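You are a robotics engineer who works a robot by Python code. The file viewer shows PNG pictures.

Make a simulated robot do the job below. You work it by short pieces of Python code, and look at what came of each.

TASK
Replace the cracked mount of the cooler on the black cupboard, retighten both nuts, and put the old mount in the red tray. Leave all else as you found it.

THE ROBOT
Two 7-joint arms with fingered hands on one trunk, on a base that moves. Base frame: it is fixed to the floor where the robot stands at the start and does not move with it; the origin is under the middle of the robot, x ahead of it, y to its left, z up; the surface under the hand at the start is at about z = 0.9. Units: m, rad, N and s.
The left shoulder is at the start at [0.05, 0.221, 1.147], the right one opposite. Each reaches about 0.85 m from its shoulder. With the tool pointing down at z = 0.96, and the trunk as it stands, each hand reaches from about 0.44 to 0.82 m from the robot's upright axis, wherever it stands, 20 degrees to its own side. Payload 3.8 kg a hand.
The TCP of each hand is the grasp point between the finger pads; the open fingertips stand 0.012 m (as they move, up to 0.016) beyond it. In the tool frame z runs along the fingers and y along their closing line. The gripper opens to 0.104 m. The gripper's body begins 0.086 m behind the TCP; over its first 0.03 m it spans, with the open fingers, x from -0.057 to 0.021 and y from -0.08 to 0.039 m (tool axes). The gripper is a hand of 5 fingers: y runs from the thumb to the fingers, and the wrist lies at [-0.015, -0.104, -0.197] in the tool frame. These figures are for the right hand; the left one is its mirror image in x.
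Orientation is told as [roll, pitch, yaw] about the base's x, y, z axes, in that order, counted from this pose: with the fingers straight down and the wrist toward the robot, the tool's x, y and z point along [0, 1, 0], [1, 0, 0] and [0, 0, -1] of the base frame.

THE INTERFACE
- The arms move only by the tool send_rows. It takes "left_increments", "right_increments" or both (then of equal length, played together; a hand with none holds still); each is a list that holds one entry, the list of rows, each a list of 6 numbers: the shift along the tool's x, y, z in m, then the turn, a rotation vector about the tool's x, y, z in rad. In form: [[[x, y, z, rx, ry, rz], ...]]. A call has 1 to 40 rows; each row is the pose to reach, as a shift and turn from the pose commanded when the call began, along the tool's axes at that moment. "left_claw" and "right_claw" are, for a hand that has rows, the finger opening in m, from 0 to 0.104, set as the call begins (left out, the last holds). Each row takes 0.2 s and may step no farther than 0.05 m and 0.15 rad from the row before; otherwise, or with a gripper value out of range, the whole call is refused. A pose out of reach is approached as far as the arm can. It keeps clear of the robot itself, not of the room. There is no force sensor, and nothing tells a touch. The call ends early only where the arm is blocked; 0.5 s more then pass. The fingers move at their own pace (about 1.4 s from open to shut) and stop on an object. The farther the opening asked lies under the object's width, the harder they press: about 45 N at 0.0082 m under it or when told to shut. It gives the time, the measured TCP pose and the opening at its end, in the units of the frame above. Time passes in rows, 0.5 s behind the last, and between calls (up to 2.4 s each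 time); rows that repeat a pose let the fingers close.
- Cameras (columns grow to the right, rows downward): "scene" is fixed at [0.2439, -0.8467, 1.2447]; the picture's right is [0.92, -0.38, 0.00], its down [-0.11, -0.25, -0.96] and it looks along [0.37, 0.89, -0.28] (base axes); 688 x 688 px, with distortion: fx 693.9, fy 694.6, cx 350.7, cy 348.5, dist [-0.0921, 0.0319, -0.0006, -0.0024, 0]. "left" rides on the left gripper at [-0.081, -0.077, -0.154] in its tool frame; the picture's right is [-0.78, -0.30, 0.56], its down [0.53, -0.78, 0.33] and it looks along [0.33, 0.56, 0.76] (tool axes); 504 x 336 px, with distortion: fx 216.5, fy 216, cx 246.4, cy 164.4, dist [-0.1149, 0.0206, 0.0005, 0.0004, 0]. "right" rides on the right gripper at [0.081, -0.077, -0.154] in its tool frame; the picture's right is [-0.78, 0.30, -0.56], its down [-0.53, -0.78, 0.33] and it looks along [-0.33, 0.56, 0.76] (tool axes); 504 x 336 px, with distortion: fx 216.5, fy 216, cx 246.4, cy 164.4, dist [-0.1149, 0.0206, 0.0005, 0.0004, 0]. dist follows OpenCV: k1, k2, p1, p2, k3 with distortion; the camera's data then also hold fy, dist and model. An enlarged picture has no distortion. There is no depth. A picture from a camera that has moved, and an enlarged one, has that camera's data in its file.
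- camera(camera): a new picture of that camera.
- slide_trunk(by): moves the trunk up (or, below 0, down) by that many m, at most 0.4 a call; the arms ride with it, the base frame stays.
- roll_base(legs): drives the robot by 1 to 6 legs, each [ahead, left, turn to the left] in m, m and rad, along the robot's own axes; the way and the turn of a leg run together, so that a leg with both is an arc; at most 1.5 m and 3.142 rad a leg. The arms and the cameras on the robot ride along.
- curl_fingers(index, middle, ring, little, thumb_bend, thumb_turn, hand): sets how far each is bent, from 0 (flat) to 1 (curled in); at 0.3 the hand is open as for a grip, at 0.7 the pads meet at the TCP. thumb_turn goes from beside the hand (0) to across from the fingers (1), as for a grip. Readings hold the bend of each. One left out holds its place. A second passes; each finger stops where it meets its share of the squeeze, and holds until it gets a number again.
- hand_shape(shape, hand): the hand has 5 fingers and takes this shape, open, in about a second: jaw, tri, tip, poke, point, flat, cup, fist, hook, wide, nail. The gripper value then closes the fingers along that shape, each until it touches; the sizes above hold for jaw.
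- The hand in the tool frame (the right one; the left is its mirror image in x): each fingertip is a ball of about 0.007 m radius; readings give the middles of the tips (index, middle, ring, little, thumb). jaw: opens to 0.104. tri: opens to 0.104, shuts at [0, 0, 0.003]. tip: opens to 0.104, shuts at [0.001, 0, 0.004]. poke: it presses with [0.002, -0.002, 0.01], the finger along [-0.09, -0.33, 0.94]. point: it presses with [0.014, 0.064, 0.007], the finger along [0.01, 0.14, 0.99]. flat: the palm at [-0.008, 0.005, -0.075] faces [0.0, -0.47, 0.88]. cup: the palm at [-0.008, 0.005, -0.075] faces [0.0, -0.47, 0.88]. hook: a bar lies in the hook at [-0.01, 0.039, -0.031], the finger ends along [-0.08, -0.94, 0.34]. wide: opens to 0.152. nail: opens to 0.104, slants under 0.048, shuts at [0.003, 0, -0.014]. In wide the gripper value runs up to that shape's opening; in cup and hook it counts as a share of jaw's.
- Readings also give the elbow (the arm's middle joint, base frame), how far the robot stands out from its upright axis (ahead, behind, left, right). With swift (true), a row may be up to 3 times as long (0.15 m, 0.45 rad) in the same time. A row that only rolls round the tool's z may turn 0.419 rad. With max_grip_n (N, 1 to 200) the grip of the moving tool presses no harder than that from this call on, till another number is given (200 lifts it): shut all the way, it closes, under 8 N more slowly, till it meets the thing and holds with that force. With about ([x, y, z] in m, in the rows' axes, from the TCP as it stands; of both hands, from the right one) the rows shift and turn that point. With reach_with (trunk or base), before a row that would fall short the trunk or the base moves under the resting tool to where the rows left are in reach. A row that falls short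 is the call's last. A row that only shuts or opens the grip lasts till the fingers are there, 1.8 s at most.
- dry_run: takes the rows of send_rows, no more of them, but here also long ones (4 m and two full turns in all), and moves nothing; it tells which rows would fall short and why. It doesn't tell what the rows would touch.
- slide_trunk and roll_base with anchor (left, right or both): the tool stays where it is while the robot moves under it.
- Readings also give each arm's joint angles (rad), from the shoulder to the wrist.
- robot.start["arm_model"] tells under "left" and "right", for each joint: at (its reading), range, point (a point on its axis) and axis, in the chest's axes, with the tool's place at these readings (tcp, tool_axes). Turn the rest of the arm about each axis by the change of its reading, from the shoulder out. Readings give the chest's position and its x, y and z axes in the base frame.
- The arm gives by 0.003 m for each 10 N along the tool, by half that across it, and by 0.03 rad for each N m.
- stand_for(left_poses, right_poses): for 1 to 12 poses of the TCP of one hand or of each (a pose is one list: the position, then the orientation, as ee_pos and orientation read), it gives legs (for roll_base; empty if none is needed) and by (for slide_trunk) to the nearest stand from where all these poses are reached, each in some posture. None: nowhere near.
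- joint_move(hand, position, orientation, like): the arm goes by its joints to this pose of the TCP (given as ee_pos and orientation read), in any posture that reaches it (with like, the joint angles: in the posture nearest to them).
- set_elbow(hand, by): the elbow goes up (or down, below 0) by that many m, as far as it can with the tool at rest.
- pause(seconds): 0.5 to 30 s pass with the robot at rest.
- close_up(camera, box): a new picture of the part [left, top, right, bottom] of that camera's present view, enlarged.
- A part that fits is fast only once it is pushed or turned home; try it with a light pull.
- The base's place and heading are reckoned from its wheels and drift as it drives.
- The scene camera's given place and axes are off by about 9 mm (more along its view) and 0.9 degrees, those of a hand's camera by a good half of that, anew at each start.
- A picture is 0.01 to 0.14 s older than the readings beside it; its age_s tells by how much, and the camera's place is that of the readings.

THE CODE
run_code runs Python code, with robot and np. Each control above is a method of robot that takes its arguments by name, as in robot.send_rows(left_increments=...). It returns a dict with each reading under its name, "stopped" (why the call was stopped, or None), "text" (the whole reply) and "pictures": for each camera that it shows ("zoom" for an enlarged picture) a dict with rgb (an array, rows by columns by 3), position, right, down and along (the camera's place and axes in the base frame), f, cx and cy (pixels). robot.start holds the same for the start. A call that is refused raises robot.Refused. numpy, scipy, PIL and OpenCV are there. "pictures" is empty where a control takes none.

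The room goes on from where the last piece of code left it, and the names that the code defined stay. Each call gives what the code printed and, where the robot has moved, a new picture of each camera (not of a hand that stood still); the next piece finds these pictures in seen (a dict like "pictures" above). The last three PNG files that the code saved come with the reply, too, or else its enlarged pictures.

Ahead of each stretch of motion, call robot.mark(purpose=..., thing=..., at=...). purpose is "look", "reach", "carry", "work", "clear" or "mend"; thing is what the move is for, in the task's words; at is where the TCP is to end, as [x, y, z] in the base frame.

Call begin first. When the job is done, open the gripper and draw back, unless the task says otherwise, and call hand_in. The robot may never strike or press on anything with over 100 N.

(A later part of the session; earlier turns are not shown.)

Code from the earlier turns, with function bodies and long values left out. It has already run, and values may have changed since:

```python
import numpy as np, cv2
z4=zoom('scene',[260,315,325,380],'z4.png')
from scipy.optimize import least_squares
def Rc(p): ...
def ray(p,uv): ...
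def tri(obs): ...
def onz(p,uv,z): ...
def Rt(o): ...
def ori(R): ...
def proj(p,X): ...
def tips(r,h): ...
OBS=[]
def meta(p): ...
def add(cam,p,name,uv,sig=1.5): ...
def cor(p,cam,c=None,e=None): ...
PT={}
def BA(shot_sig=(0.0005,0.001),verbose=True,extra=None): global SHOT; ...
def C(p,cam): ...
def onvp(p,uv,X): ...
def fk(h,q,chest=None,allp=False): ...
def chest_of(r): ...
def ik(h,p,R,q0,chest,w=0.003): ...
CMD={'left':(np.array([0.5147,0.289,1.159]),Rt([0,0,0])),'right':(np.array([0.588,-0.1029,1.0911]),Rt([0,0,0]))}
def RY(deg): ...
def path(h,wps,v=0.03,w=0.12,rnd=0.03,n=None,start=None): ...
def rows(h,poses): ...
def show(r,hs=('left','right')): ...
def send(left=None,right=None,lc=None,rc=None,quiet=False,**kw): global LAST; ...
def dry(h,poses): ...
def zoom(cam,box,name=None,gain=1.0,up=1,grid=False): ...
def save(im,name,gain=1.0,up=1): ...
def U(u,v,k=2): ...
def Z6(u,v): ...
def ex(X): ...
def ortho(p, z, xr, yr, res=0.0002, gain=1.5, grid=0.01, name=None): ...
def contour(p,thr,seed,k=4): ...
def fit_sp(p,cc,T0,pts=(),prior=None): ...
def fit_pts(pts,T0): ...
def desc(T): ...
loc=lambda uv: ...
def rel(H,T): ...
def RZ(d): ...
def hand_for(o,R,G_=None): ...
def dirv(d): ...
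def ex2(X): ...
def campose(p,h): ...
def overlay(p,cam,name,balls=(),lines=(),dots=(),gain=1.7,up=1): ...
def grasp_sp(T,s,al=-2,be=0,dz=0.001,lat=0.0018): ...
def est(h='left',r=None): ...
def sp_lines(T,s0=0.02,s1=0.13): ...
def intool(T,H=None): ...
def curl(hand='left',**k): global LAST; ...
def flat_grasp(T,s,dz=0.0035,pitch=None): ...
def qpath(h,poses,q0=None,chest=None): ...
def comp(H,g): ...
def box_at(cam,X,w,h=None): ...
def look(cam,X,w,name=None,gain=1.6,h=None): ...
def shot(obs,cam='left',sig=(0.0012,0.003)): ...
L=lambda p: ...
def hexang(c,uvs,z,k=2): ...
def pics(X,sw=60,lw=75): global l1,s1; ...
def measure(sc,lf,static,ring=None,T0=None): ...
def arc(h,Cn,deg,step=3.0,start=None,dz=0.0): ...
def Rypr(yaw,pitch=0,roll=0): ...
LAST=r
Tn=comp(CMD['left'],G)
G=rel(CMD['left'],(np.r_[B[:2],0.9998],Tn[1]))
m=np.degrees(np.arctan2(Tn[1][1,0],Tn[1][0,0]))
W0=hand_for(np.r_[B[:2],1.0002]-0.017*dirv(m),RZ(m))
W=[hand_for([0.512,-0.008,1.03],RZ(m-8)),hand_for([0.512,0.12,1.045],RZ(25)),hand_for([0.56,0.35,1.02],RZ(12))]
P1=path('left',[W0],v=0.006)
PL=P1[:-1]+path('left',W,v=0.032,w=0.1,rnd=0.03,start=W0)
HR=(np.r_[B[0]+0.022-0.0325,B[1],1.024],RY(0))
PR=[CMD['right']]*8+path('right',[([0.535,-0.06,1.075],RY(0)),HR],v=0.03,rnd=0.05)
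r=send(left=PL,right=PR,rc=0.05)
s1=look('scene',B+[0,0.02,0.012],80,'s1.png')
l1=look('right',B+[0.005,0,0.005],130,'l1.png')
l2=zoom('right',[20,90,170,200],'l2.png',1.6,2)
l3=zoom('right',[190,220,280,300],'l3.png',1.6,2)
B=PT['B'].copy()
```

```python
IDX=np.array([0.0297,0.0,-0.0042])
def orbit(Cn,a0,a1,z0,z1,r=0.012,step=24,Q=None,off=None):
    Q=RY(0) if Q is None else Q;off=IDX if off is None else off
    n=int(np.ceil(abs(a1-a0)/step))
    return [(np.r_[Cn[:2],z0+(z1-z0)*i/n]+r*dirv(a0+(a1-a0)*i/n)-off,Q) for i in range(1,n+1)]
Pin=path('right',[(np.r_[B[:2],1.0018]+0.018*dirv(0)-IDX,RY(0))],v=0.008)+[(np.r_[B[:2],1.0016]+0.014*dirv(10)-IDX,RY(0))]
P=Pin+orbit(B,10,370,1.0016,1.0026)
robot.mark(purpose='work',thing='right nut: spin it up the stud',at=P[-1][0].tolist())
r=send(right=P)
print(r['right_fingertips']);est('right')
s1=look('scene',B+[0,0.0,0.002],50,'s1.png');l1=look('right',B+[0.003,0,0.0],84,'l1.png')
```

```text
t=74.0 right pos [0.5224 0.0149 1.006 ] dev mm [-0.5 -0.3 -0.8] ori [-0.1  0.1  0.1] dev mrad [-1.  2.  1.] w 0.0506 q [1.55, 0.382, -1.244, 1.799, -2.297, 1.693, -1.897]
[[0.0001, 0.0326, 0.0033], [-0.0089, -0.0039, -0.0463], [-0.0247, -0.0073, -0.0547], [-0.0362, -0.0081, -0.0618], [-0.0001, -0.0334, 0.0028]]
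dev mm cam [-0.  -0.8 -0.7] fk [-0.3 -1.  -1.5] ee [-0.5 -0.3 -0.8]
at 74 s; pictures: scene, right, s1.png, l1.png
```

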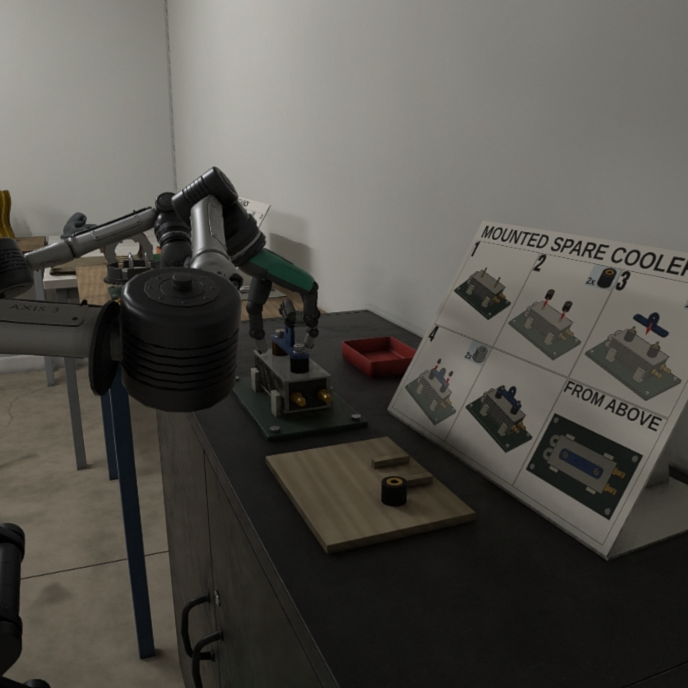

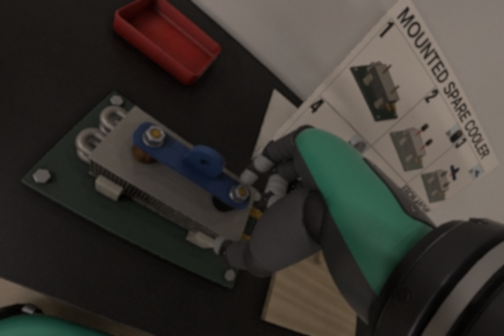

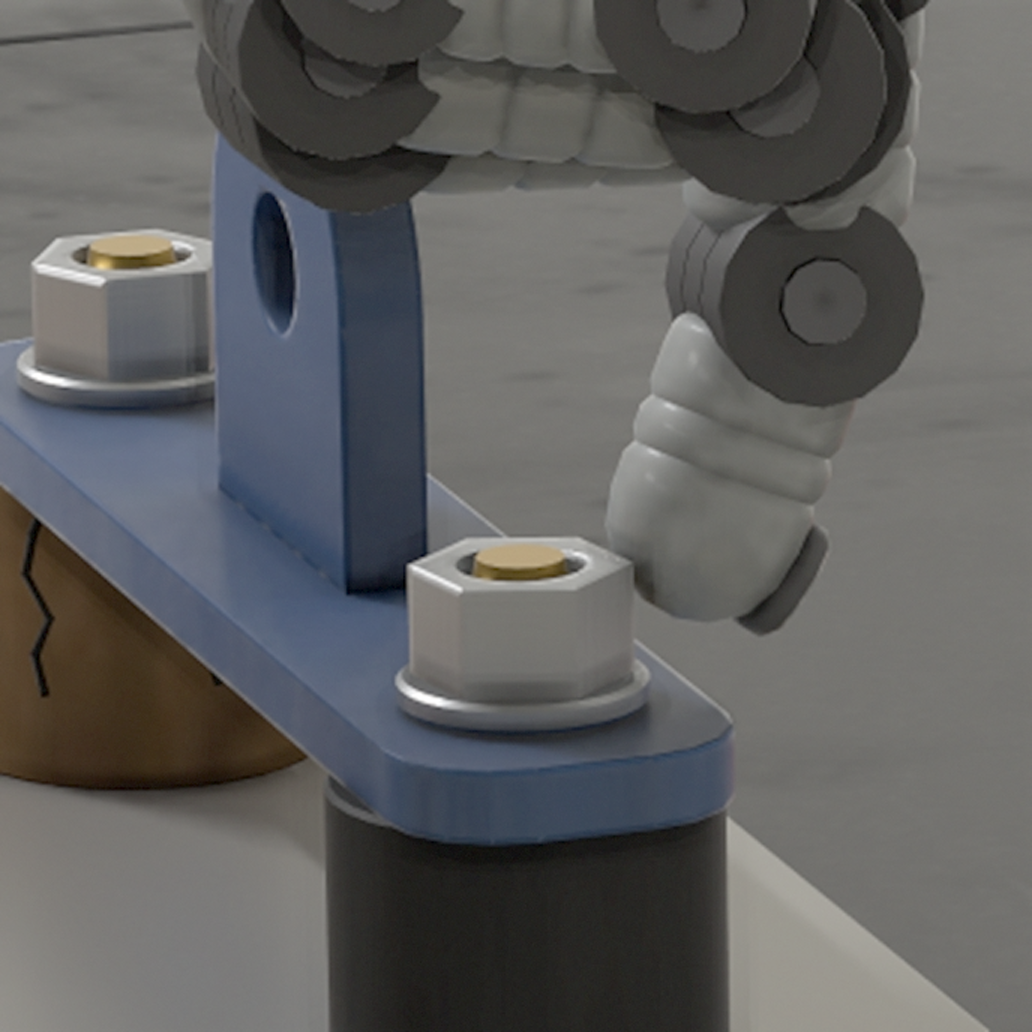

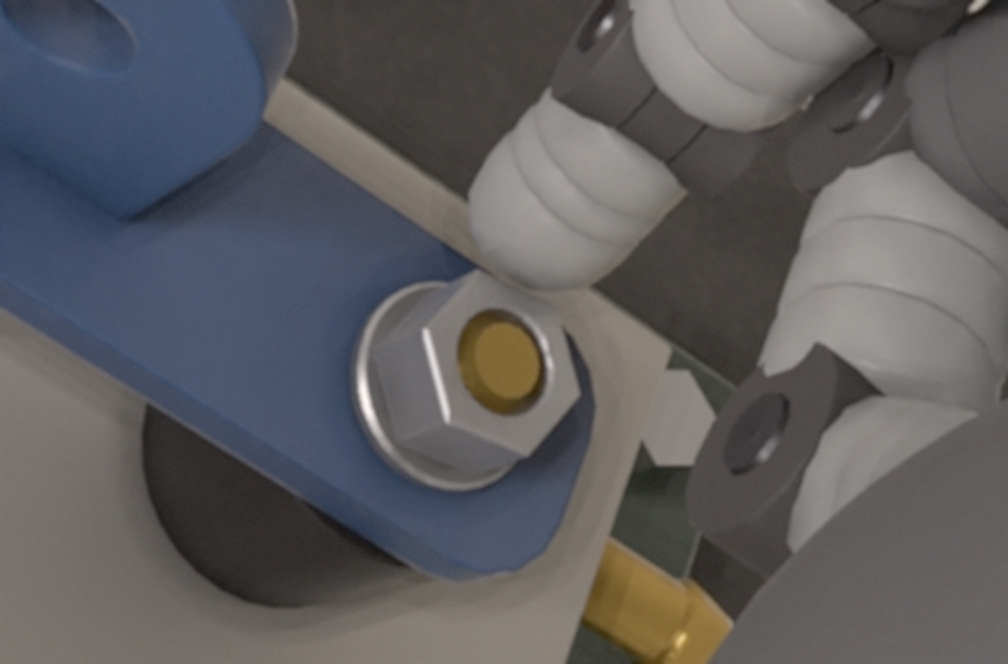

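```python
def rshot(static,p=None,cam='right'):
    p=p or l1;e=shot([(p,X,U(*uv),1.) for X,uv in static],cam);return cor(p,cam,e=e)
cr=rshot([(B,(506,362))]);cs=C(s1,'scene')
X,res=tri([(cr,U(549,208)),(cs,U(700,525,1.5))]);print('index-B',X-B,res,'rel cmd',X-CMD['right'][0])
def nut_h(cs,uvs,Cn,k=1.5):
    # height and angle of a hex top from its corners in the scene picture
    best=None
    for a0 in range(0,60,10):
        def f(x):
            P=proj(cs,np.array([np.r_[Cn[:2],x[0]]+0.0075*dirv(x[1]+60*i) for i in range(6)]))
            return np.concatenate([(P-U(*uv,k))[np.argmin(np.linalg.norm(P-U(*uv,k),axis=1))] for uv in uvs])
        z0=onvp(cs,U(*np.mean(uvs,0),k),Cn)[2]
        s=least_squares(f,[z0,a0],x_scale=[.001,10])
        if best is None or s.cost<best.cost:best=s
    print(f'hex top {1000*(best.x[0]-Cn[2]):.2f} mm over the stud top, angle {best.x[1]%60:.1f}, rms {np.sqrt(2*best.cost/len(uvs)):.1f}');return best.x
nut_h(cs,[(407,563),(462,589),(578,587),(633,561),(580,537),(463,538)],B)
nut_h(C(z4,'scene'),[(361,328),(399,338),(455,335),(471,319),(432,309),(377,312)],B,1)
```

```text
shot corr [-0.1197  0.2855 -0.2084  0.3861  0.2359  0.1013] res [-0.  0.]
index-B [0.0135 0.0015 0.0007] [0.0002, 0.0002] rel cmd [ 0.0314 -0.0006 -0.0047]
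hex top -0.23 mm over the stud top, angle 40.3, rms 1.4
hex top -0.68 mm over the stud top, angle 53.9, rms 1.2
at 74 s; pictures: none, as the robot has not moved
```

```python
IDX=np.array([0.0306,-0.0002,-0.0046])
P=[(np.r_[B[:2],1.0002]+0.0112*dirv(20)-IDX,RY(0))]+orbit(B,20,380,1.0002,1.0012,r=0.0106)
r=send(right=P)
print(r['right_fingertips']);est('right')
s1=look('scene',B+[0,0.0,0.002],50,'s1.png');l1=look('right',B+[0.003,0,0.0],84,'l1.png')
```

```text
t=77.7 right pos [0.5204 0.0176 1.0047] dev mm [ 0.2  0.7 -1.1] ori [0.  0.  0.1] dev mrad [0. 0. 1.] w 0.0518 q [1.548, 0.377, -1.239, 1.81, -2.3, 1.703, -1.888]
[[0.001, 0.0326, 0.0042], [-0.0089, -0.0039, -0.0463], [-0.0247, -0.0073, -0.0547], [-0.0362, -0.0081, -0.0618], [-0.0001, -0.0334, 0.0028]]
dev mm cam [-1.1  0.  -0.8] fk [-0.3  0.1 -0.4] ee [ 0.2  0.7 -1.1]
at 78 s; pictures: scene, right, s1.png, l1.png
```

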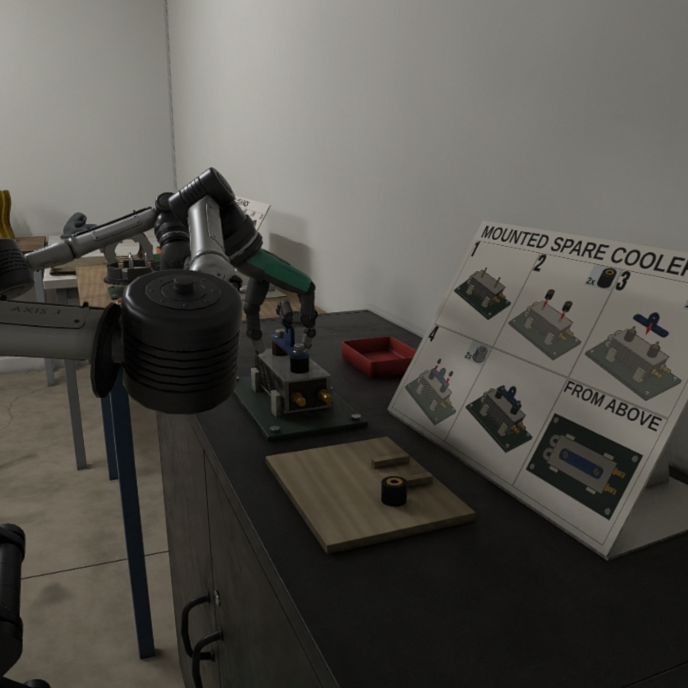

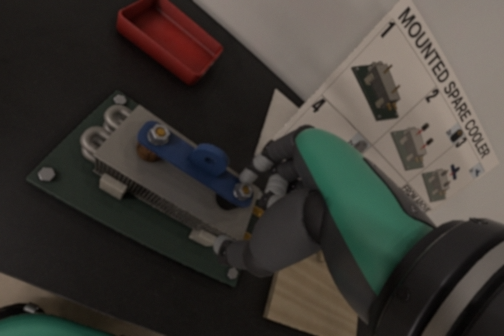

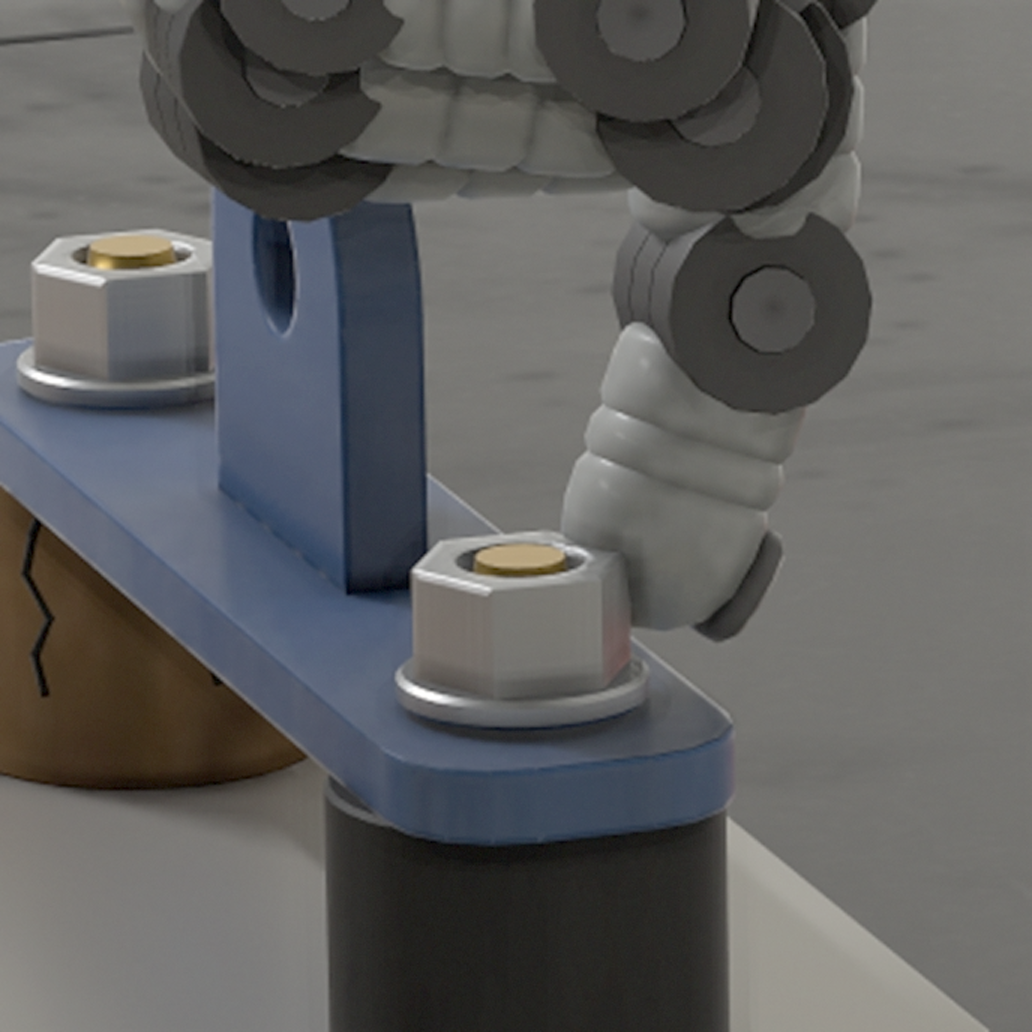

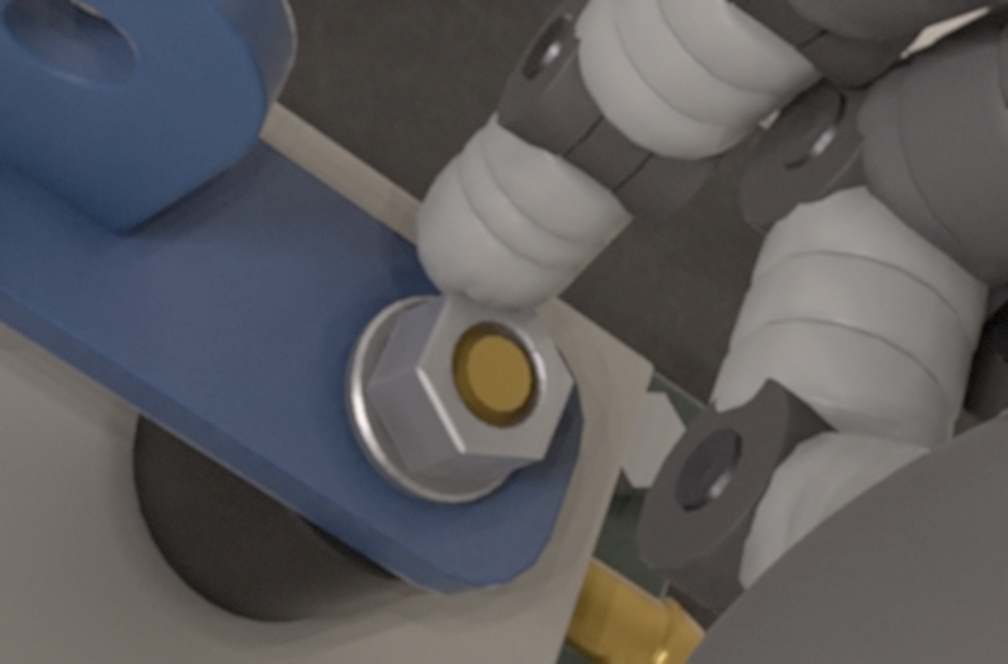

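```python
def rescale(p,ref):
    k=ref['f']/p['f'];M=np.array([[k,0,ref['cx']-k*p['cx']],[0,k,ref['cy']-k*p['cy']]])
    return cv2.warpAffine(p['rgb'],M,ref['rgb'].shape[1::-1],flags=cv2.INTER_CUBIC)
o=rescale(z4,s1)
im=np.hstack([o[330:520,240:460],s1['rgb'][330:520,240:460]]);save(im,'cmp.png',1.5,3)
for nm,I in(('orig',o),('now',s1['rgb'])):
    col=I[440:510,335:360].astype(float).mean(1);print(nm,np.round(col[:,2]-col[:,0]).astype(int)[25:60],np.round(col.mean(1)).astype(int)[15:55])
nut_h(C(s1,'scene'),[(411,571),(491,591),(600,581),(545,533),(444,541)],B)
```

```text
orig [-2 -3 -3 -3 -2 -2 -2 -2 -3 -4 -4 -4 -3 -1  1  3  3  4  4  4  4  4  3  4  4  5  7  9 11 13 15 17 19 21 23] [57 56 54 53 52 52 52 53 53 52 51 51 51 50 47 40 35 37 46 60 72 75 70 57 45 36 32 31 29 28 26 24 24 23 22 20 20 21 25 28]
now [-2 -2 -2 -2 -2 -3 -2  0  2  4  5  5  5  5  5  5  4  4  5  6  7  7  5  3  1  0  1  2  3  6 10 14 19 22 24] [47 47 47 46 45 44 44 43 40 37 33 35 44 51 56 57 57 59 61 62 60 58 57 55 53 50 48 46 39 24 10  8 12 15 15 14 14 14 15 18]
hex top -0.16 mm over the stud top, angle 56.1, rms 1.6
at 78 s; pictures: cmp.png
```

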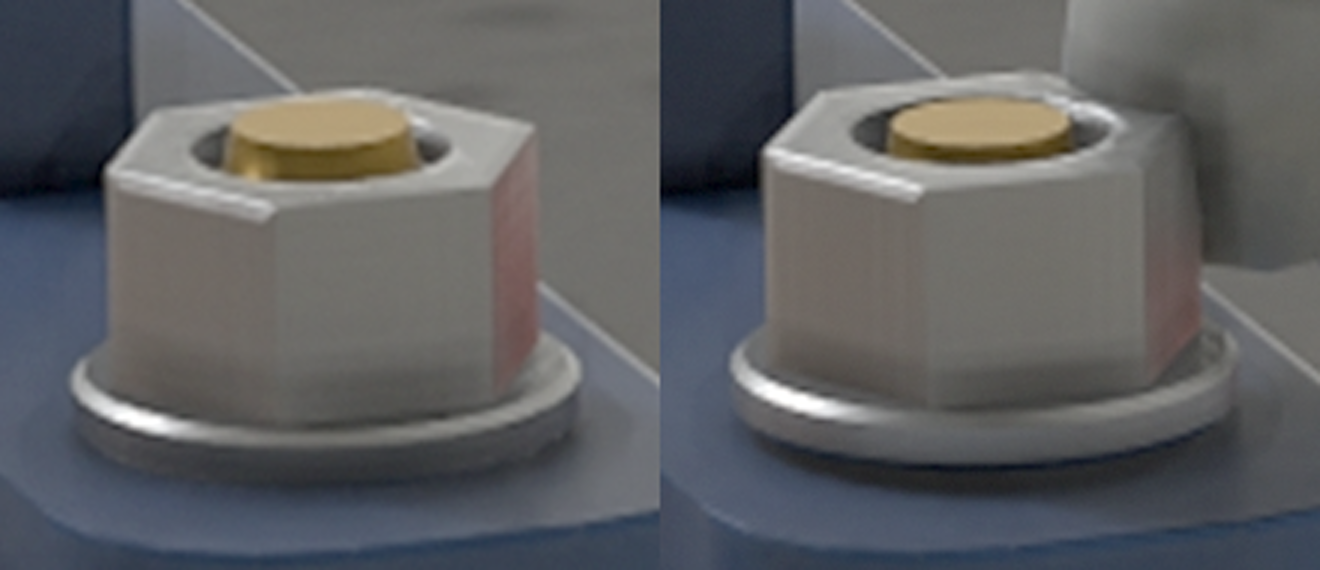

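```python
RB=np.array([-0.0014,-0.0002,-0.001])   # where the right hand really is, less its aim
def over(Cn,zball,yaw): return (np.r_[Cn[:2],zball+0.0035]-RB,RY(yaw))
H=over(B,0.9995,-34)
robot.mark(purpose='reach',thing='right nut',at=H[0].tolist())
P=path('right',[(over(B,1.001,-4)[0],RY(-6)),H],v=0.012,w=0.14,rnd=0.005)
send(right=P[:3],quiet=True) if False else None
r=send(right=P)
print(r['right_fingertips']);est('right')
s1=look('scene',B+[0,0.0,0.004],76,'s1.png');l1=look('right',B+[0.0,0,0.0],130,'l1.png')
```

```text
t=79.5 right pos [0.541  0.0139 1.0034] dev mm [-1.2  0.6 -0.6] ori [  0.2   0.  -34. ] dev mrad [ 3. -2.  0.] w 0.0507 q [1.735, 0.201, -1.438, 1.539, -2.19, 1.895, -1.356]
[[0.0001, 0.0312, 0.0044], [-0.0089, -0.0039, -0.0463], [-0.0247, -0.0073, -0.0547], [-0.0362, -0.0081, -0.0618], [-0.0001, -0.0334, 0.0028]]
dev mm cam [0.1 0.2 0.9] fk [-0.4  0.2  0.1] ee [-1.2  0.6 -0.6]
at 80 s; pictures: scene, right, s1.png, l1.png
```

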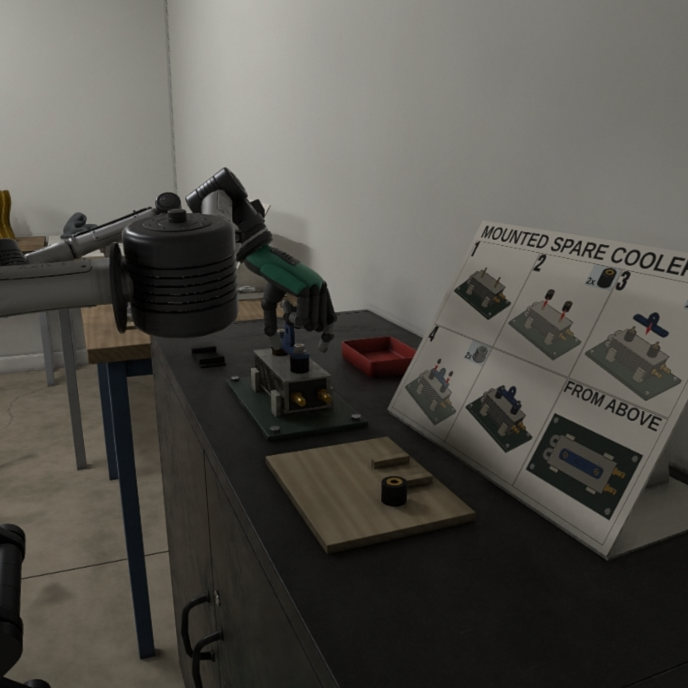

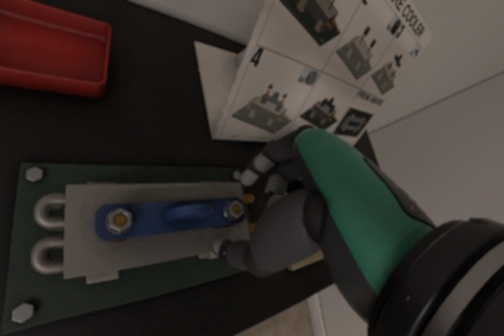

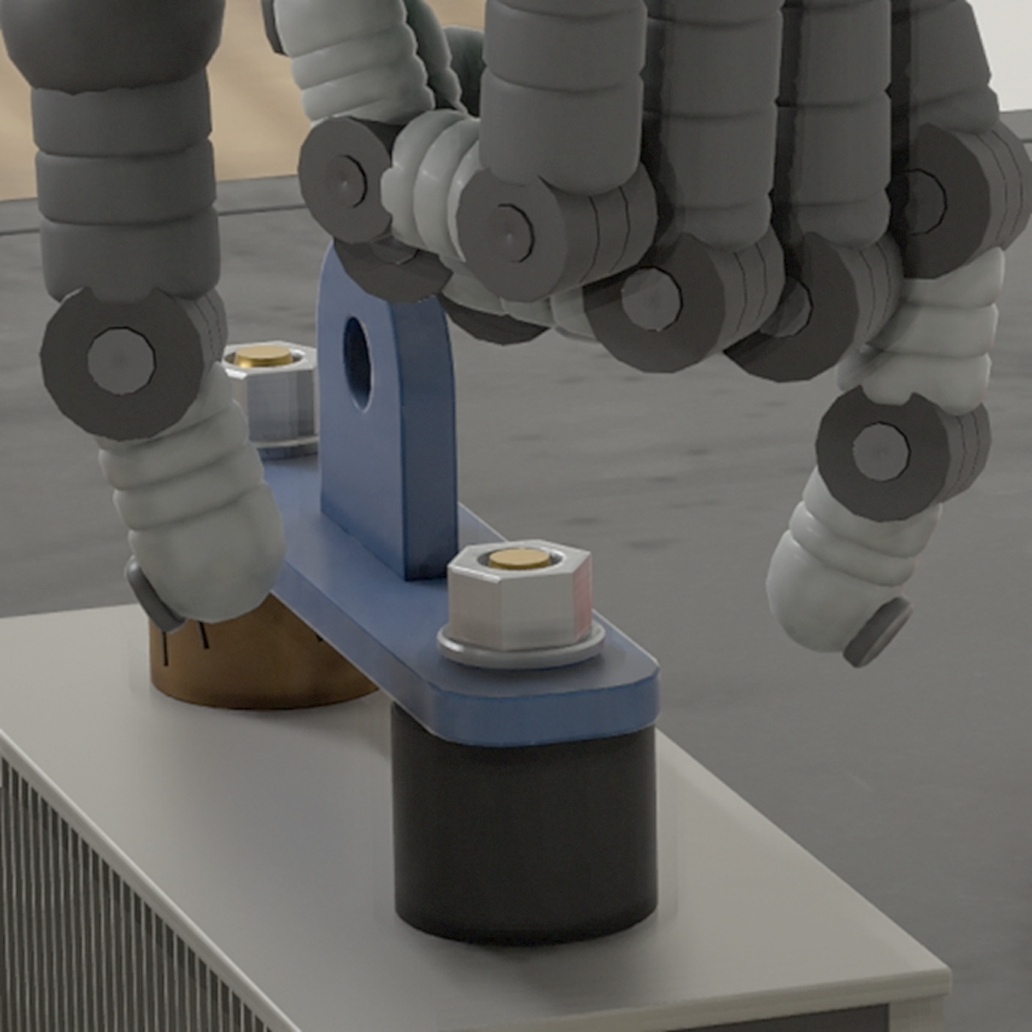

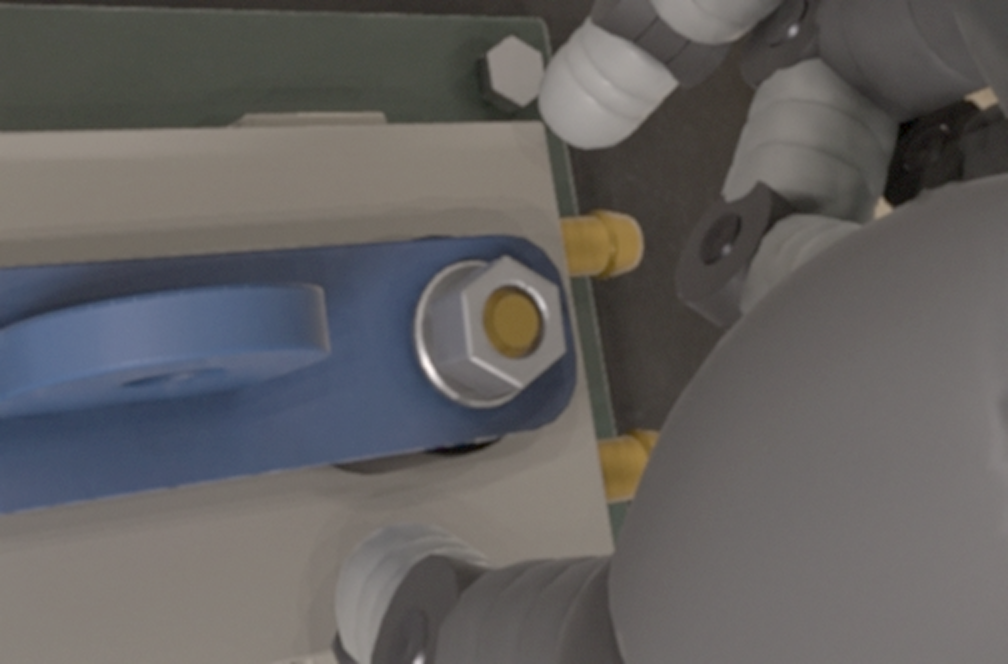

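```python
cr=rshot([(B,(514,322)),(PT['fr'],(515,71))]);cs=C(s1,'scene')
Xi,r1=tri([(cr,U(590,99)),(cs,U(829,589,1.5))]);Xt,r2=tri([(cr,U(402,591)),(cs,U(211,547,1.5))])
print(Xi-B,r1,Xt-B,r2,'mid',(Xi+Xt)/2-B)
mid=(Xi+Xt)/2-B
if np.linalg.norm(mid[:2])<0.0016:
    r=send(right=[CMD['right']],rc=0.0,max_grip_n=7)
    print(r['right_fingertips'],r['left_fingertips']);est('right')
    s1=look('scene',B+[0,0.0,0.004],56,'s1.png');l1=look('right',B+[0.0,0,0.0],90,'l1.png')
```

```text
shot corr [-0.6246  0.3814 -0.1594 -0.0421  0.0564 -0.2539] res [-0.1  0.2  0.2 -0.2]
[ 0.0267 -0.0181 -0.0014] [0.0, 0.0] [-0.0262  0.019  -0.0008] [0.0004, 0.0004] mid [ 0.0002  0.0004 -0.0011]
t=82.1 right pos [0.5407 0.0137 1.0032] dev mm [-1.5  0.4 -0.8] ori [  0.2   0.  -34. ] dev mrad [ 3. -2.  0.] w 0.0093 q [1.733, 0.202, -1.436, 1.541, -2.192, 1.895, -1.36]
[[0.0006, 0.0108, 0.0036], [-0.0096, -0.0032, -0.0522], [-0.025, -0.0072, -0.0594], [-0.0356, -0.0083, -0.0661], [-0.0002, -0.0124, 0.003]] [[-0.0045, 0.0051, 0.0042], [0.0111, 0.0031, 0.0034], [0.0275, 0.0056, -0.0018], [0.0425, 0.0011, -0.013], [0.0002, -0.0041, 0.0031]]
dev mm cam [-0.3 -0.   0.7] fk [-0.8  0.1  0.1] ee [-1.5  0.4 -0.8]
at 82 s; pictures: scene, right, s1.png, l1.png
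```

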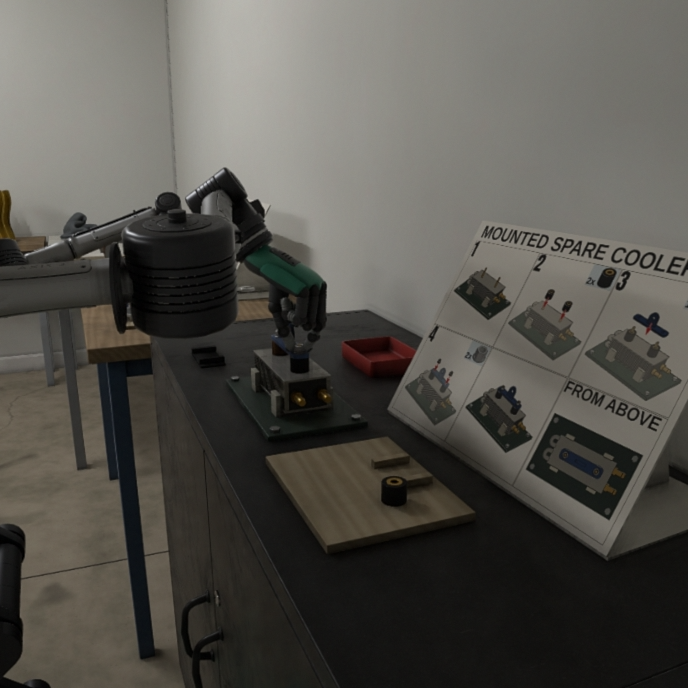

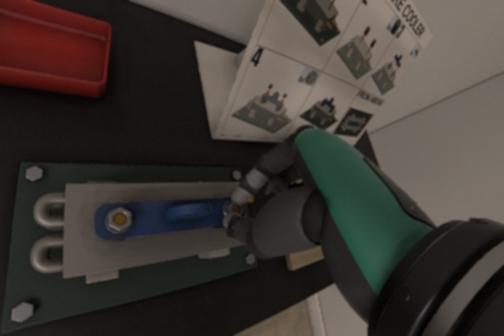

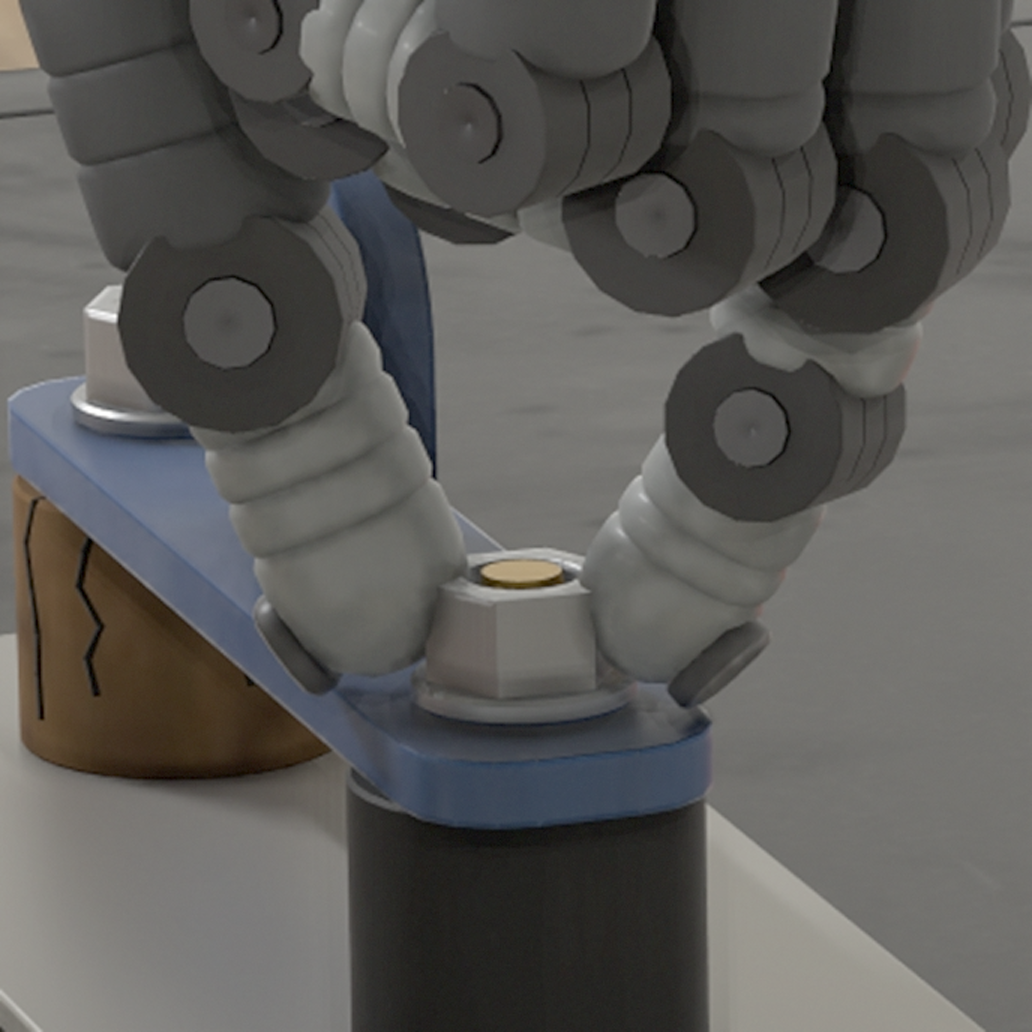

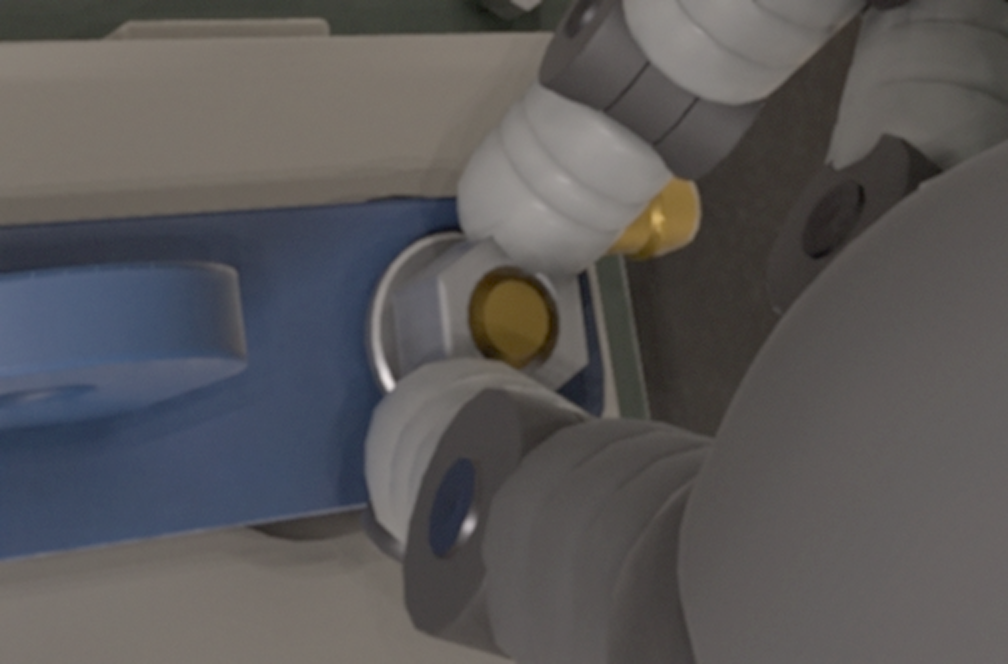

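```python
import inspect
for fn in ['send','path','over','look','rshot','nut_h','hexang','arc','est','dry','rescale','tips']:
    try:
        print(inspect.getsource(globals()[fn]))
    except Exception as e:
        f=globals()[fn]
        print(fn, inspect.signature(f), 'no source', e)
print(CMD)
print({k:LAST[k] for k in LAST if k not in ('pictures','text')})
```

```text
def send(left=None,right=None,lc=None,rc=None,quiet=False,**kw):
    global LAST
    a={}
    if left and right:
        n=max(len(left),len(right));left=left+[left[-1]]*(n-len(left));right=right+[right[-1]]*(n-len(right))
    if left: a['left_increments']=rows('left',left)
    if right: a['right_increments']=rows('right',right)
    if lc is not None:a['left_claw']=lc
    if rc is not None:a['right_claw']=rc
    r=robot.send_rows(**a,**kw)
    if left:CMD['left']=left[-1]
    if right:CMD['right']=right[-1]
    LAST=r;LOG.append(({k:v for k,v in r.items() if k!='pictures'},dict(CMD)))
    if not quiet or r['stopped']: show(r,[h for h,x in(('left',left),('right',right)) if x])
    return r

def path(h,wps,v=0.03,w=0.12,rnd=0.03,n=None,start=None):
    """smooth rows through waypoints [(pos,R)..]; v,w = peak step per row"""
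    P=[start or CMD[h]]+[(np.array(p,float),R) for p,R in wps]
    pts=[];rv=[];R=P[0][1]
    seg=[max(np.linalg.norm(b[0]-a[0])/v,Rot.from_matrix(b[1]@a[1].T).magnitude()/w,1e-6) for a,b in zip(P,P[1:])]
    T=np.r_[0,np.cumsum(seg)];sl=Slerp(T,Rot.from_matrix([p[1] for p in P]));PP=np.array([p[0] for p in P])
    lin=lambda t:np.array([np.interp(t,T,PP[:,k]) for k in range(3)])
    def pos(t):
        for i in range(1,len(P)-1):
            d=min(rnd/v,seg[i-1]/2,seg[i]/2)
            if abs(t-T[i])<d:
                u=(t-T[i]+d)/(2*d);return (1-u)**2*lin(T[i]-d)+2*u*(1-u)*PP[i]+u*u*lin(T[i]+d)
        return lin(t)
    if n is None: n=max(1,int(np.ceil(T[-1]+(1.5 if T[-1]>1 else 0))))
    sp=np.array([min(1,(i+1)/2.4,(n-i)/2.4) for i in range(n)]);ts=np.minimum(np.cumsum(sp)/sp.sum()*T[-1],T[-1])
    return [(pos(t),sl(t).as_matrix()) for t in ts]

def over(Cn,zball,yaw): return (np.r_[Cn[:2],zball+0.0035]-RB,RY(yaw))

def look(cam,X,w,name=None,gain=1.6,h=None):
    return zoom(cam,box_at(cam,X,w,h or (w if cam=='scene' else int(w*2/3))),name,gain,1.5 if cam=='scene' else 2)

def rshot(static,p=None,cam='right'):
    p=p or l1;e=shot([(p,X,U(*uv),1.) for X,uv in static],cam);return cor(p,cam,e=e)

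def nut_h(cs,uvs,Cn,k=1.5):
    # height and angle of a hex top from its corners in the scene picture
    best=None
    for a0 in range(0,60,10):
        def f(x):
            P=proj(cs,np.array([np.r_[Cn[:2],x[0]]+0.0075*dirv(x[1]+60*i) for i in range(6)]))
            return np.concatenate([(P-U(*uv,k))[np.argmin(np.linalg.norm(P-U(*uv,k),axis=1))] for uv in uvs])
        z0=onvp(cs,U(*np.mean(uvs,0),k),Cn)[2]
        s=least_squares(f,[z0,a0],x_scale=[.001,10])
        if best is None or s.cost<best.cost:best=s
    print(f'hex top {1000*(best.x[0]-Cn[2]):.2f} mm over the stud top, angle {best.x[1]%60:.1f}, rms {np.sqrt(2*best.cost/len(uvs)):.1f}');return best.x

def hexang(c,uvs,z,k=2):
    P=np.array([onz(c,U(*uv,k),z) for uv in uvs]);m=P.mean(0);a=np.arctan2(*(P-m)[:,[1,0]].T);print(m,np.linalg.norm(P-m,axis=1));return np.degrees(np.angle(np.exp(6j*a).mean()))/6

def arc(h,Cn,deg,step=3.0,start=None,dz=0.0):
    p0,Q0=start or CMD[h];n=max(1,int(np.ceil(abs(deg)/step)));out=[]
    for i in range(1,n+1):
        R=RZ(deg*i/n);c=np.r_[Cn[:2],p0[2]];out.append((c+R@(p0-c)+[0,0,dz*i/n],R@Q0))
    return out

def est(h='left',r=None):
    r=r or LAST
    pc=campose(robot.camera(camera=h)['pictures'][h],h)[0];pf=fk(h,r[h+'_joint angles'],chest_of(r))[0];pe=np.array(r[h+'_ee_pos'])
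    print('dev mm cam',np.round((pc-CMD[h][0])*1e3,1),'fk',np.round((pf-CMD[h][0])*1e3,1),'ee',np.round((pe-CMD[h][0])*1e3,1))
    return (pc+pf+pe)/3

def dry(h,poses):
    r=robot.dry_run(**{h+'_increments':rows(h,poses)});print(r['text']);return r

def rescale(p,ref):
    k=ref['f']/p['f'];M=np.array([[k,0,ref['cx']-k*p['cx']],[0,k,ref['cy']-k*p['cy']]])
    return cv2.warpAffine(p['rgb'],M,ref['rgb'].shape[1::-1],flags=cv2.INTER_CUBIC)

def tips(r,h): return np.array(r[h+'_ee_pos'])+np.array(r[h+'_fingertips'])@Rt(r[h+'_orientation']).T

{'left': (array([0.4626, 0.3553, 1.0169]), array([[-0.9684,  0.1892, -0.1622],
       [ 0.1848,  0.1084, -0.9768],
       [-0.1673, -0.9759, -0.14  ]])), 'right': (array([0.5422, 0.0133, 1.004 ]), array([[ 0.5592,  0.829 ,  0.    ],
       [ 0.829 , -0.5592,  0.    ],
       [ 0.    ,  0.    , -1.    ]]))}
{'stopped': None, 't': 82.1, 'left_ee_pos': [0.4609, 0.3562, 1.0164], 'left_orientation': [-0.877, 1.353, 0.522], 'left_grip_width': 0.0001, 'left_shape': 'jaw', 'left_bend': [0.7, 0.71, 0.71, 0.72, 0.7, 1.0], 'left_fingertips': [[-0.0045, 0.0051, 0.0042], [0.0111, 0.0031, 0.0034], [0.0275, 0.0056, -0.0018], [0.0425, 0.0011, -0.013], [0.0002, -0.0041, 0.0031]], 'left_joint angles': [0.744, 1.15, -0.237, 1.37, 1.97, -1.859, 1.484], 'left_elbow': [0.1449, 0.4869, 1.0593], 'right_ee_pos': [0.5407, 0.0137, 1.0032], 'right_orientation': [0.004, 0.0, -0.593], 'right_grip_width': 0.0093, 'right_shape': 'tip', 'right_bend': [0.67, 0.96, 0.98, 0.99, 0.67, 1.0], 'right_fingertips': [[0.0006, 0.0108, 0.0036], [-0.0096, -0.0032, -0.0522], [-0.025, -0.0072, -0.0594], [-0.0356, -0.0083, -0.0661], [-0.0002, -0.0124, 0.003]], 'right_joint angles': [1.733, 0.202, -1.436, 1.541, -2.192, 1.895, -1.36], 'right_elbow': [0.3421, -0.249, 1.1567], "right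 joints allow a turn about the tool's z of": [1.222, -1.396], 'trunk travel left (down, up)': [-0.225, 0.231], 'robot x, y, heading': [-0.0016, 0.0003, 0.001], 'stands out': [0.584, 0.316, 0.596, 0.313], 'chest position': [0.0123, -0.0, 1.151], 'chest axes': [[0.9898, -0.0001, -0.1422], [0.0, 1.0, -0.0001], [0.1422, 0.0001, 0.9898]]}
at 82 s; pictures: none, as the robot has not moved
```

```python
s1=look('scene',B+[0,0,0.0],60,'s1');l1=look('right',B,120,'l1')
f=robot.camera(camera='scene')['pictures']['scene'];save(f,'full') if 'save' in globals() else None
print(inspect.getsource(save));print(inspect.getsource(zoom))
```

```text
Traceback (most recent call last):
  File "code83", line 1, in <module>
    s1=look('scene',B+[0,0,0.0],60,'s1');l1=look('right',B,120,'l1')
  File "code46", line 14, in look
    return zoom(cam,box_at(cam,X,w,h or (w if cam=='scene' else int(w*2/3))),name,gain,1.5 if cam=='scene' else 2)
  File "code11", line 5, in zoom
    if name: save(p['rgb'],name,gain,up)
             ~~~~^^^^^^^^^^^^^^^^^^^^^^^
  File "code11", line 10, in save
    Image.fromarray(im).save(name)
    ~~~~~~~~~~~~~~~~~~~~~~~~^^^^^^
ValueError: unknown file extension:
at 82 s; pictures: 318_zoom.png
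```

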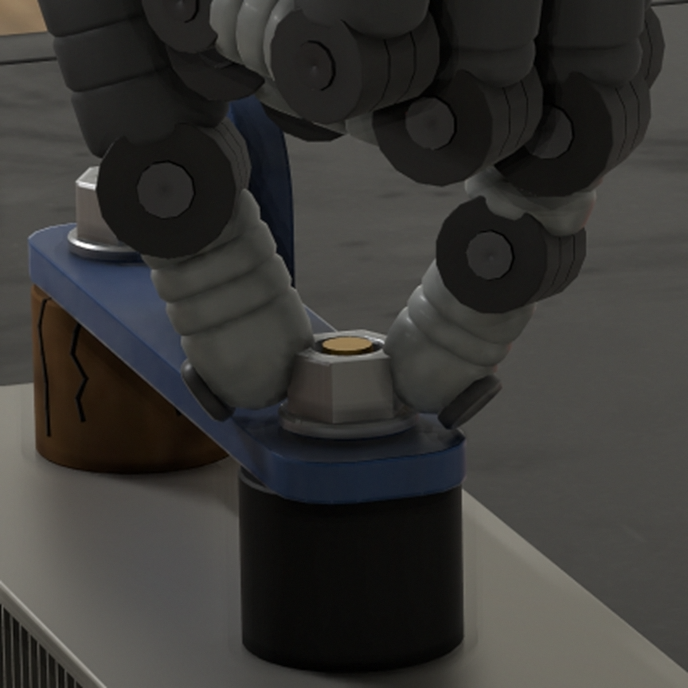

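```python
robot.mark(purpose='work',thing='unscrew the right nut',at=list(over(B,1.0005,55)[0]))
r=send(right=path('right',[over(B,1.0005,55)],w=0.14),max_grip_n=7)
print(r['right_fingertips'],r['right_joint angles'],r["right joints allow a turn about the tool's z of"])
s1=look('scene',B+[0,0,0.0],60,'s1.png');l1=look('right',B,120,'l1.png')
```

```text
t=85.9 right pos [0.5418 0.013  1.0048] dev mm [-0.4 -0.3 -0.2] ori [ 0.   0.2 54.7] dev mrad [-3.  2. -6.] w 0.0074 q [1.792, 0.569, -1.515, 1.637, -1.581, 1.028, -3.002]
[[0.0006, 0.0108, 0.0036], [-0.0086, -0.0026, -0.0587], [-0.0252, -0.0033, -0.0657], [-0.0377, -0.0045, -0.0719], [-0.0002, -0.0124, 0.003]] [1.792, 0.569, -1.515, 1.637, -1.581, 1.028, -3.002] [2.793, 0.0]
at 86 s; pictures: scene, right, s1.png, l1.png
```

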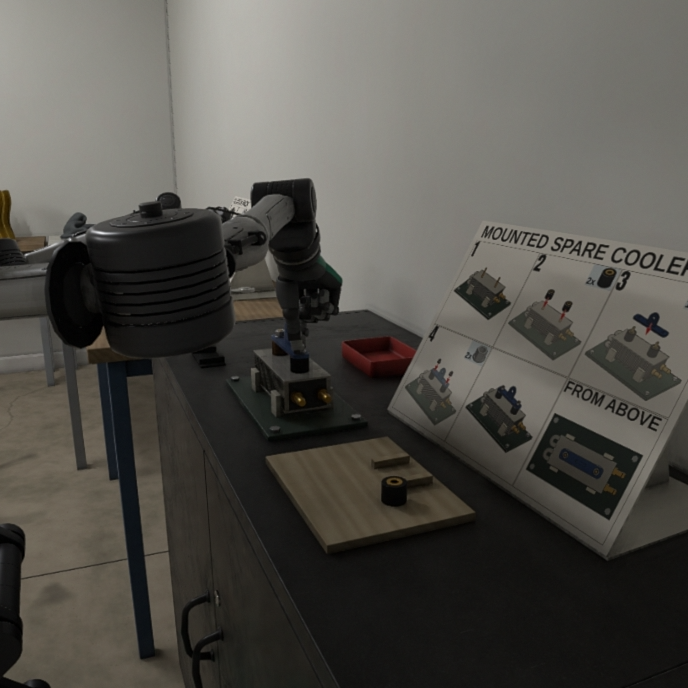

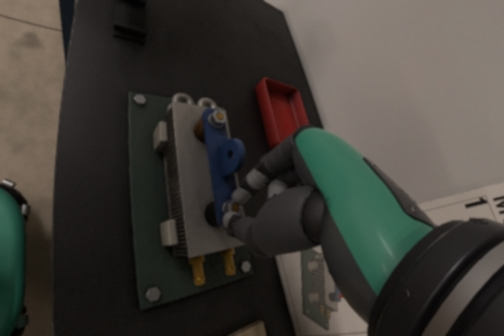

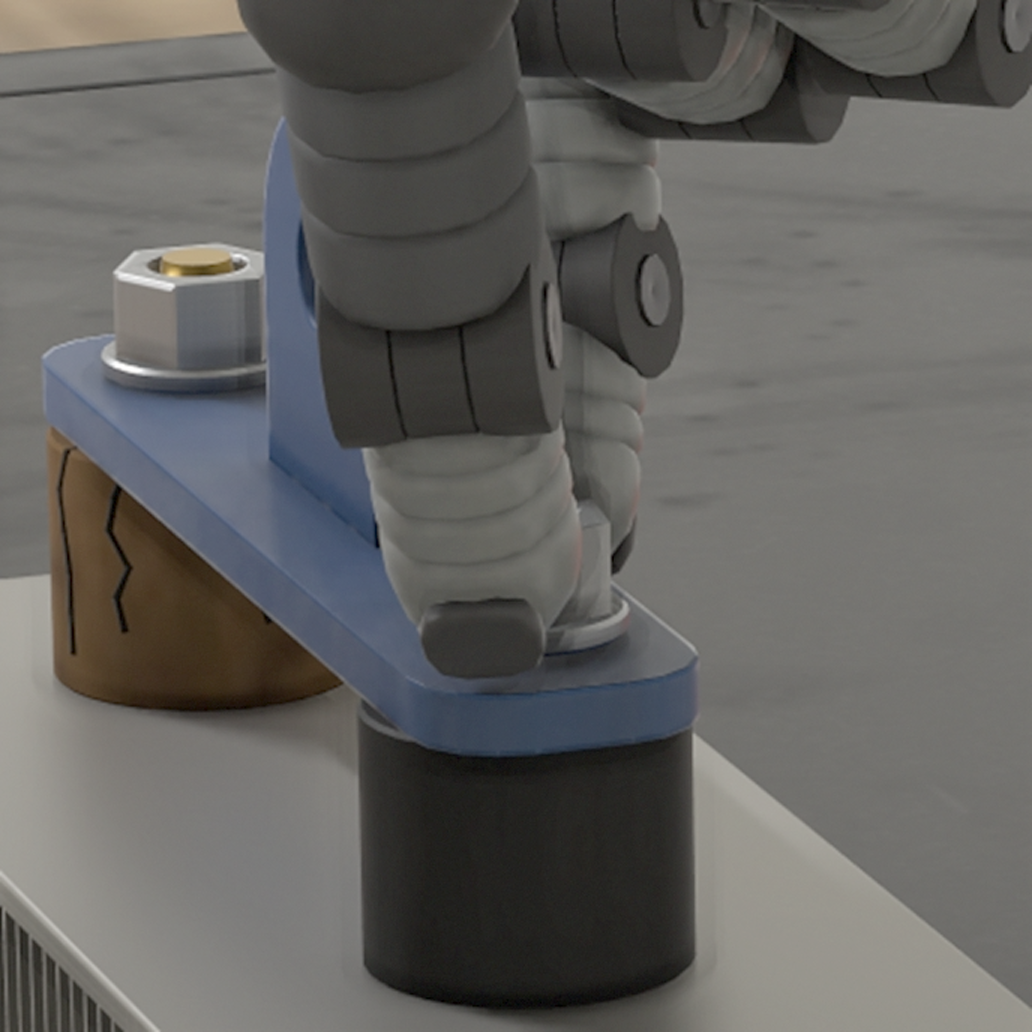

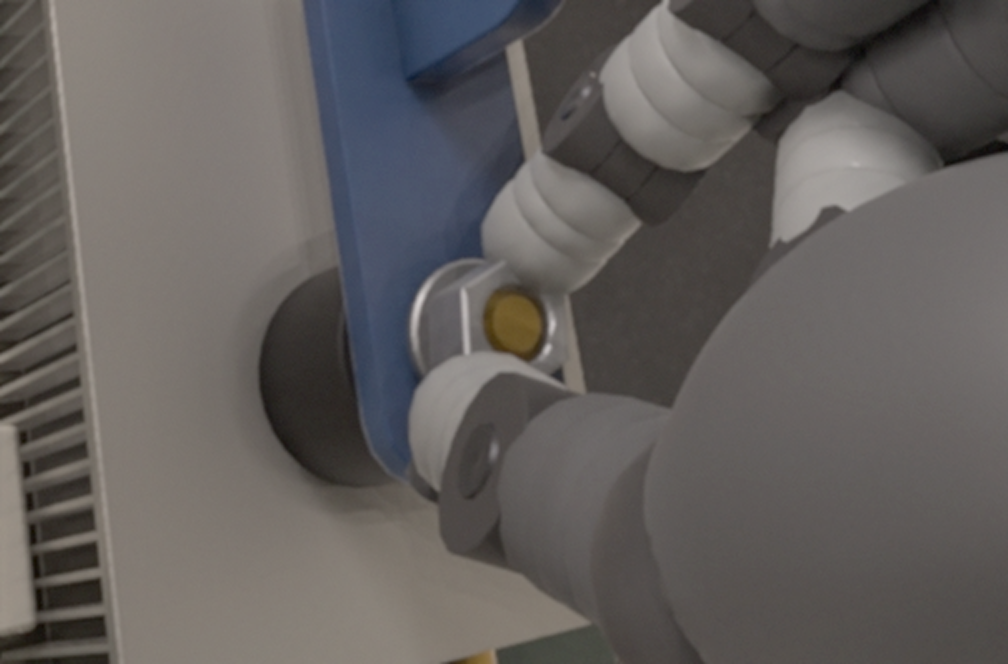

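```python
ref=rescale(z4,s1)
a=s1['rgb'][300:500,300:500];b=ref[300:500,300:500]
im=np.hstack([a,b]);im=cv2.resize(im,None,fx=3,fy=3,interpolation=cv2.INTER_CUBIC)
save(im,'cmp.png',1.6,1)
cs=C(s1,'scene');print(proj(cs,np.array([B,B+[0,0,0.001]])))
```

```text
[[346.3898 344.9991]
 [346.2361 336.9891]]
at 86 s; pictures: cmp.png
```

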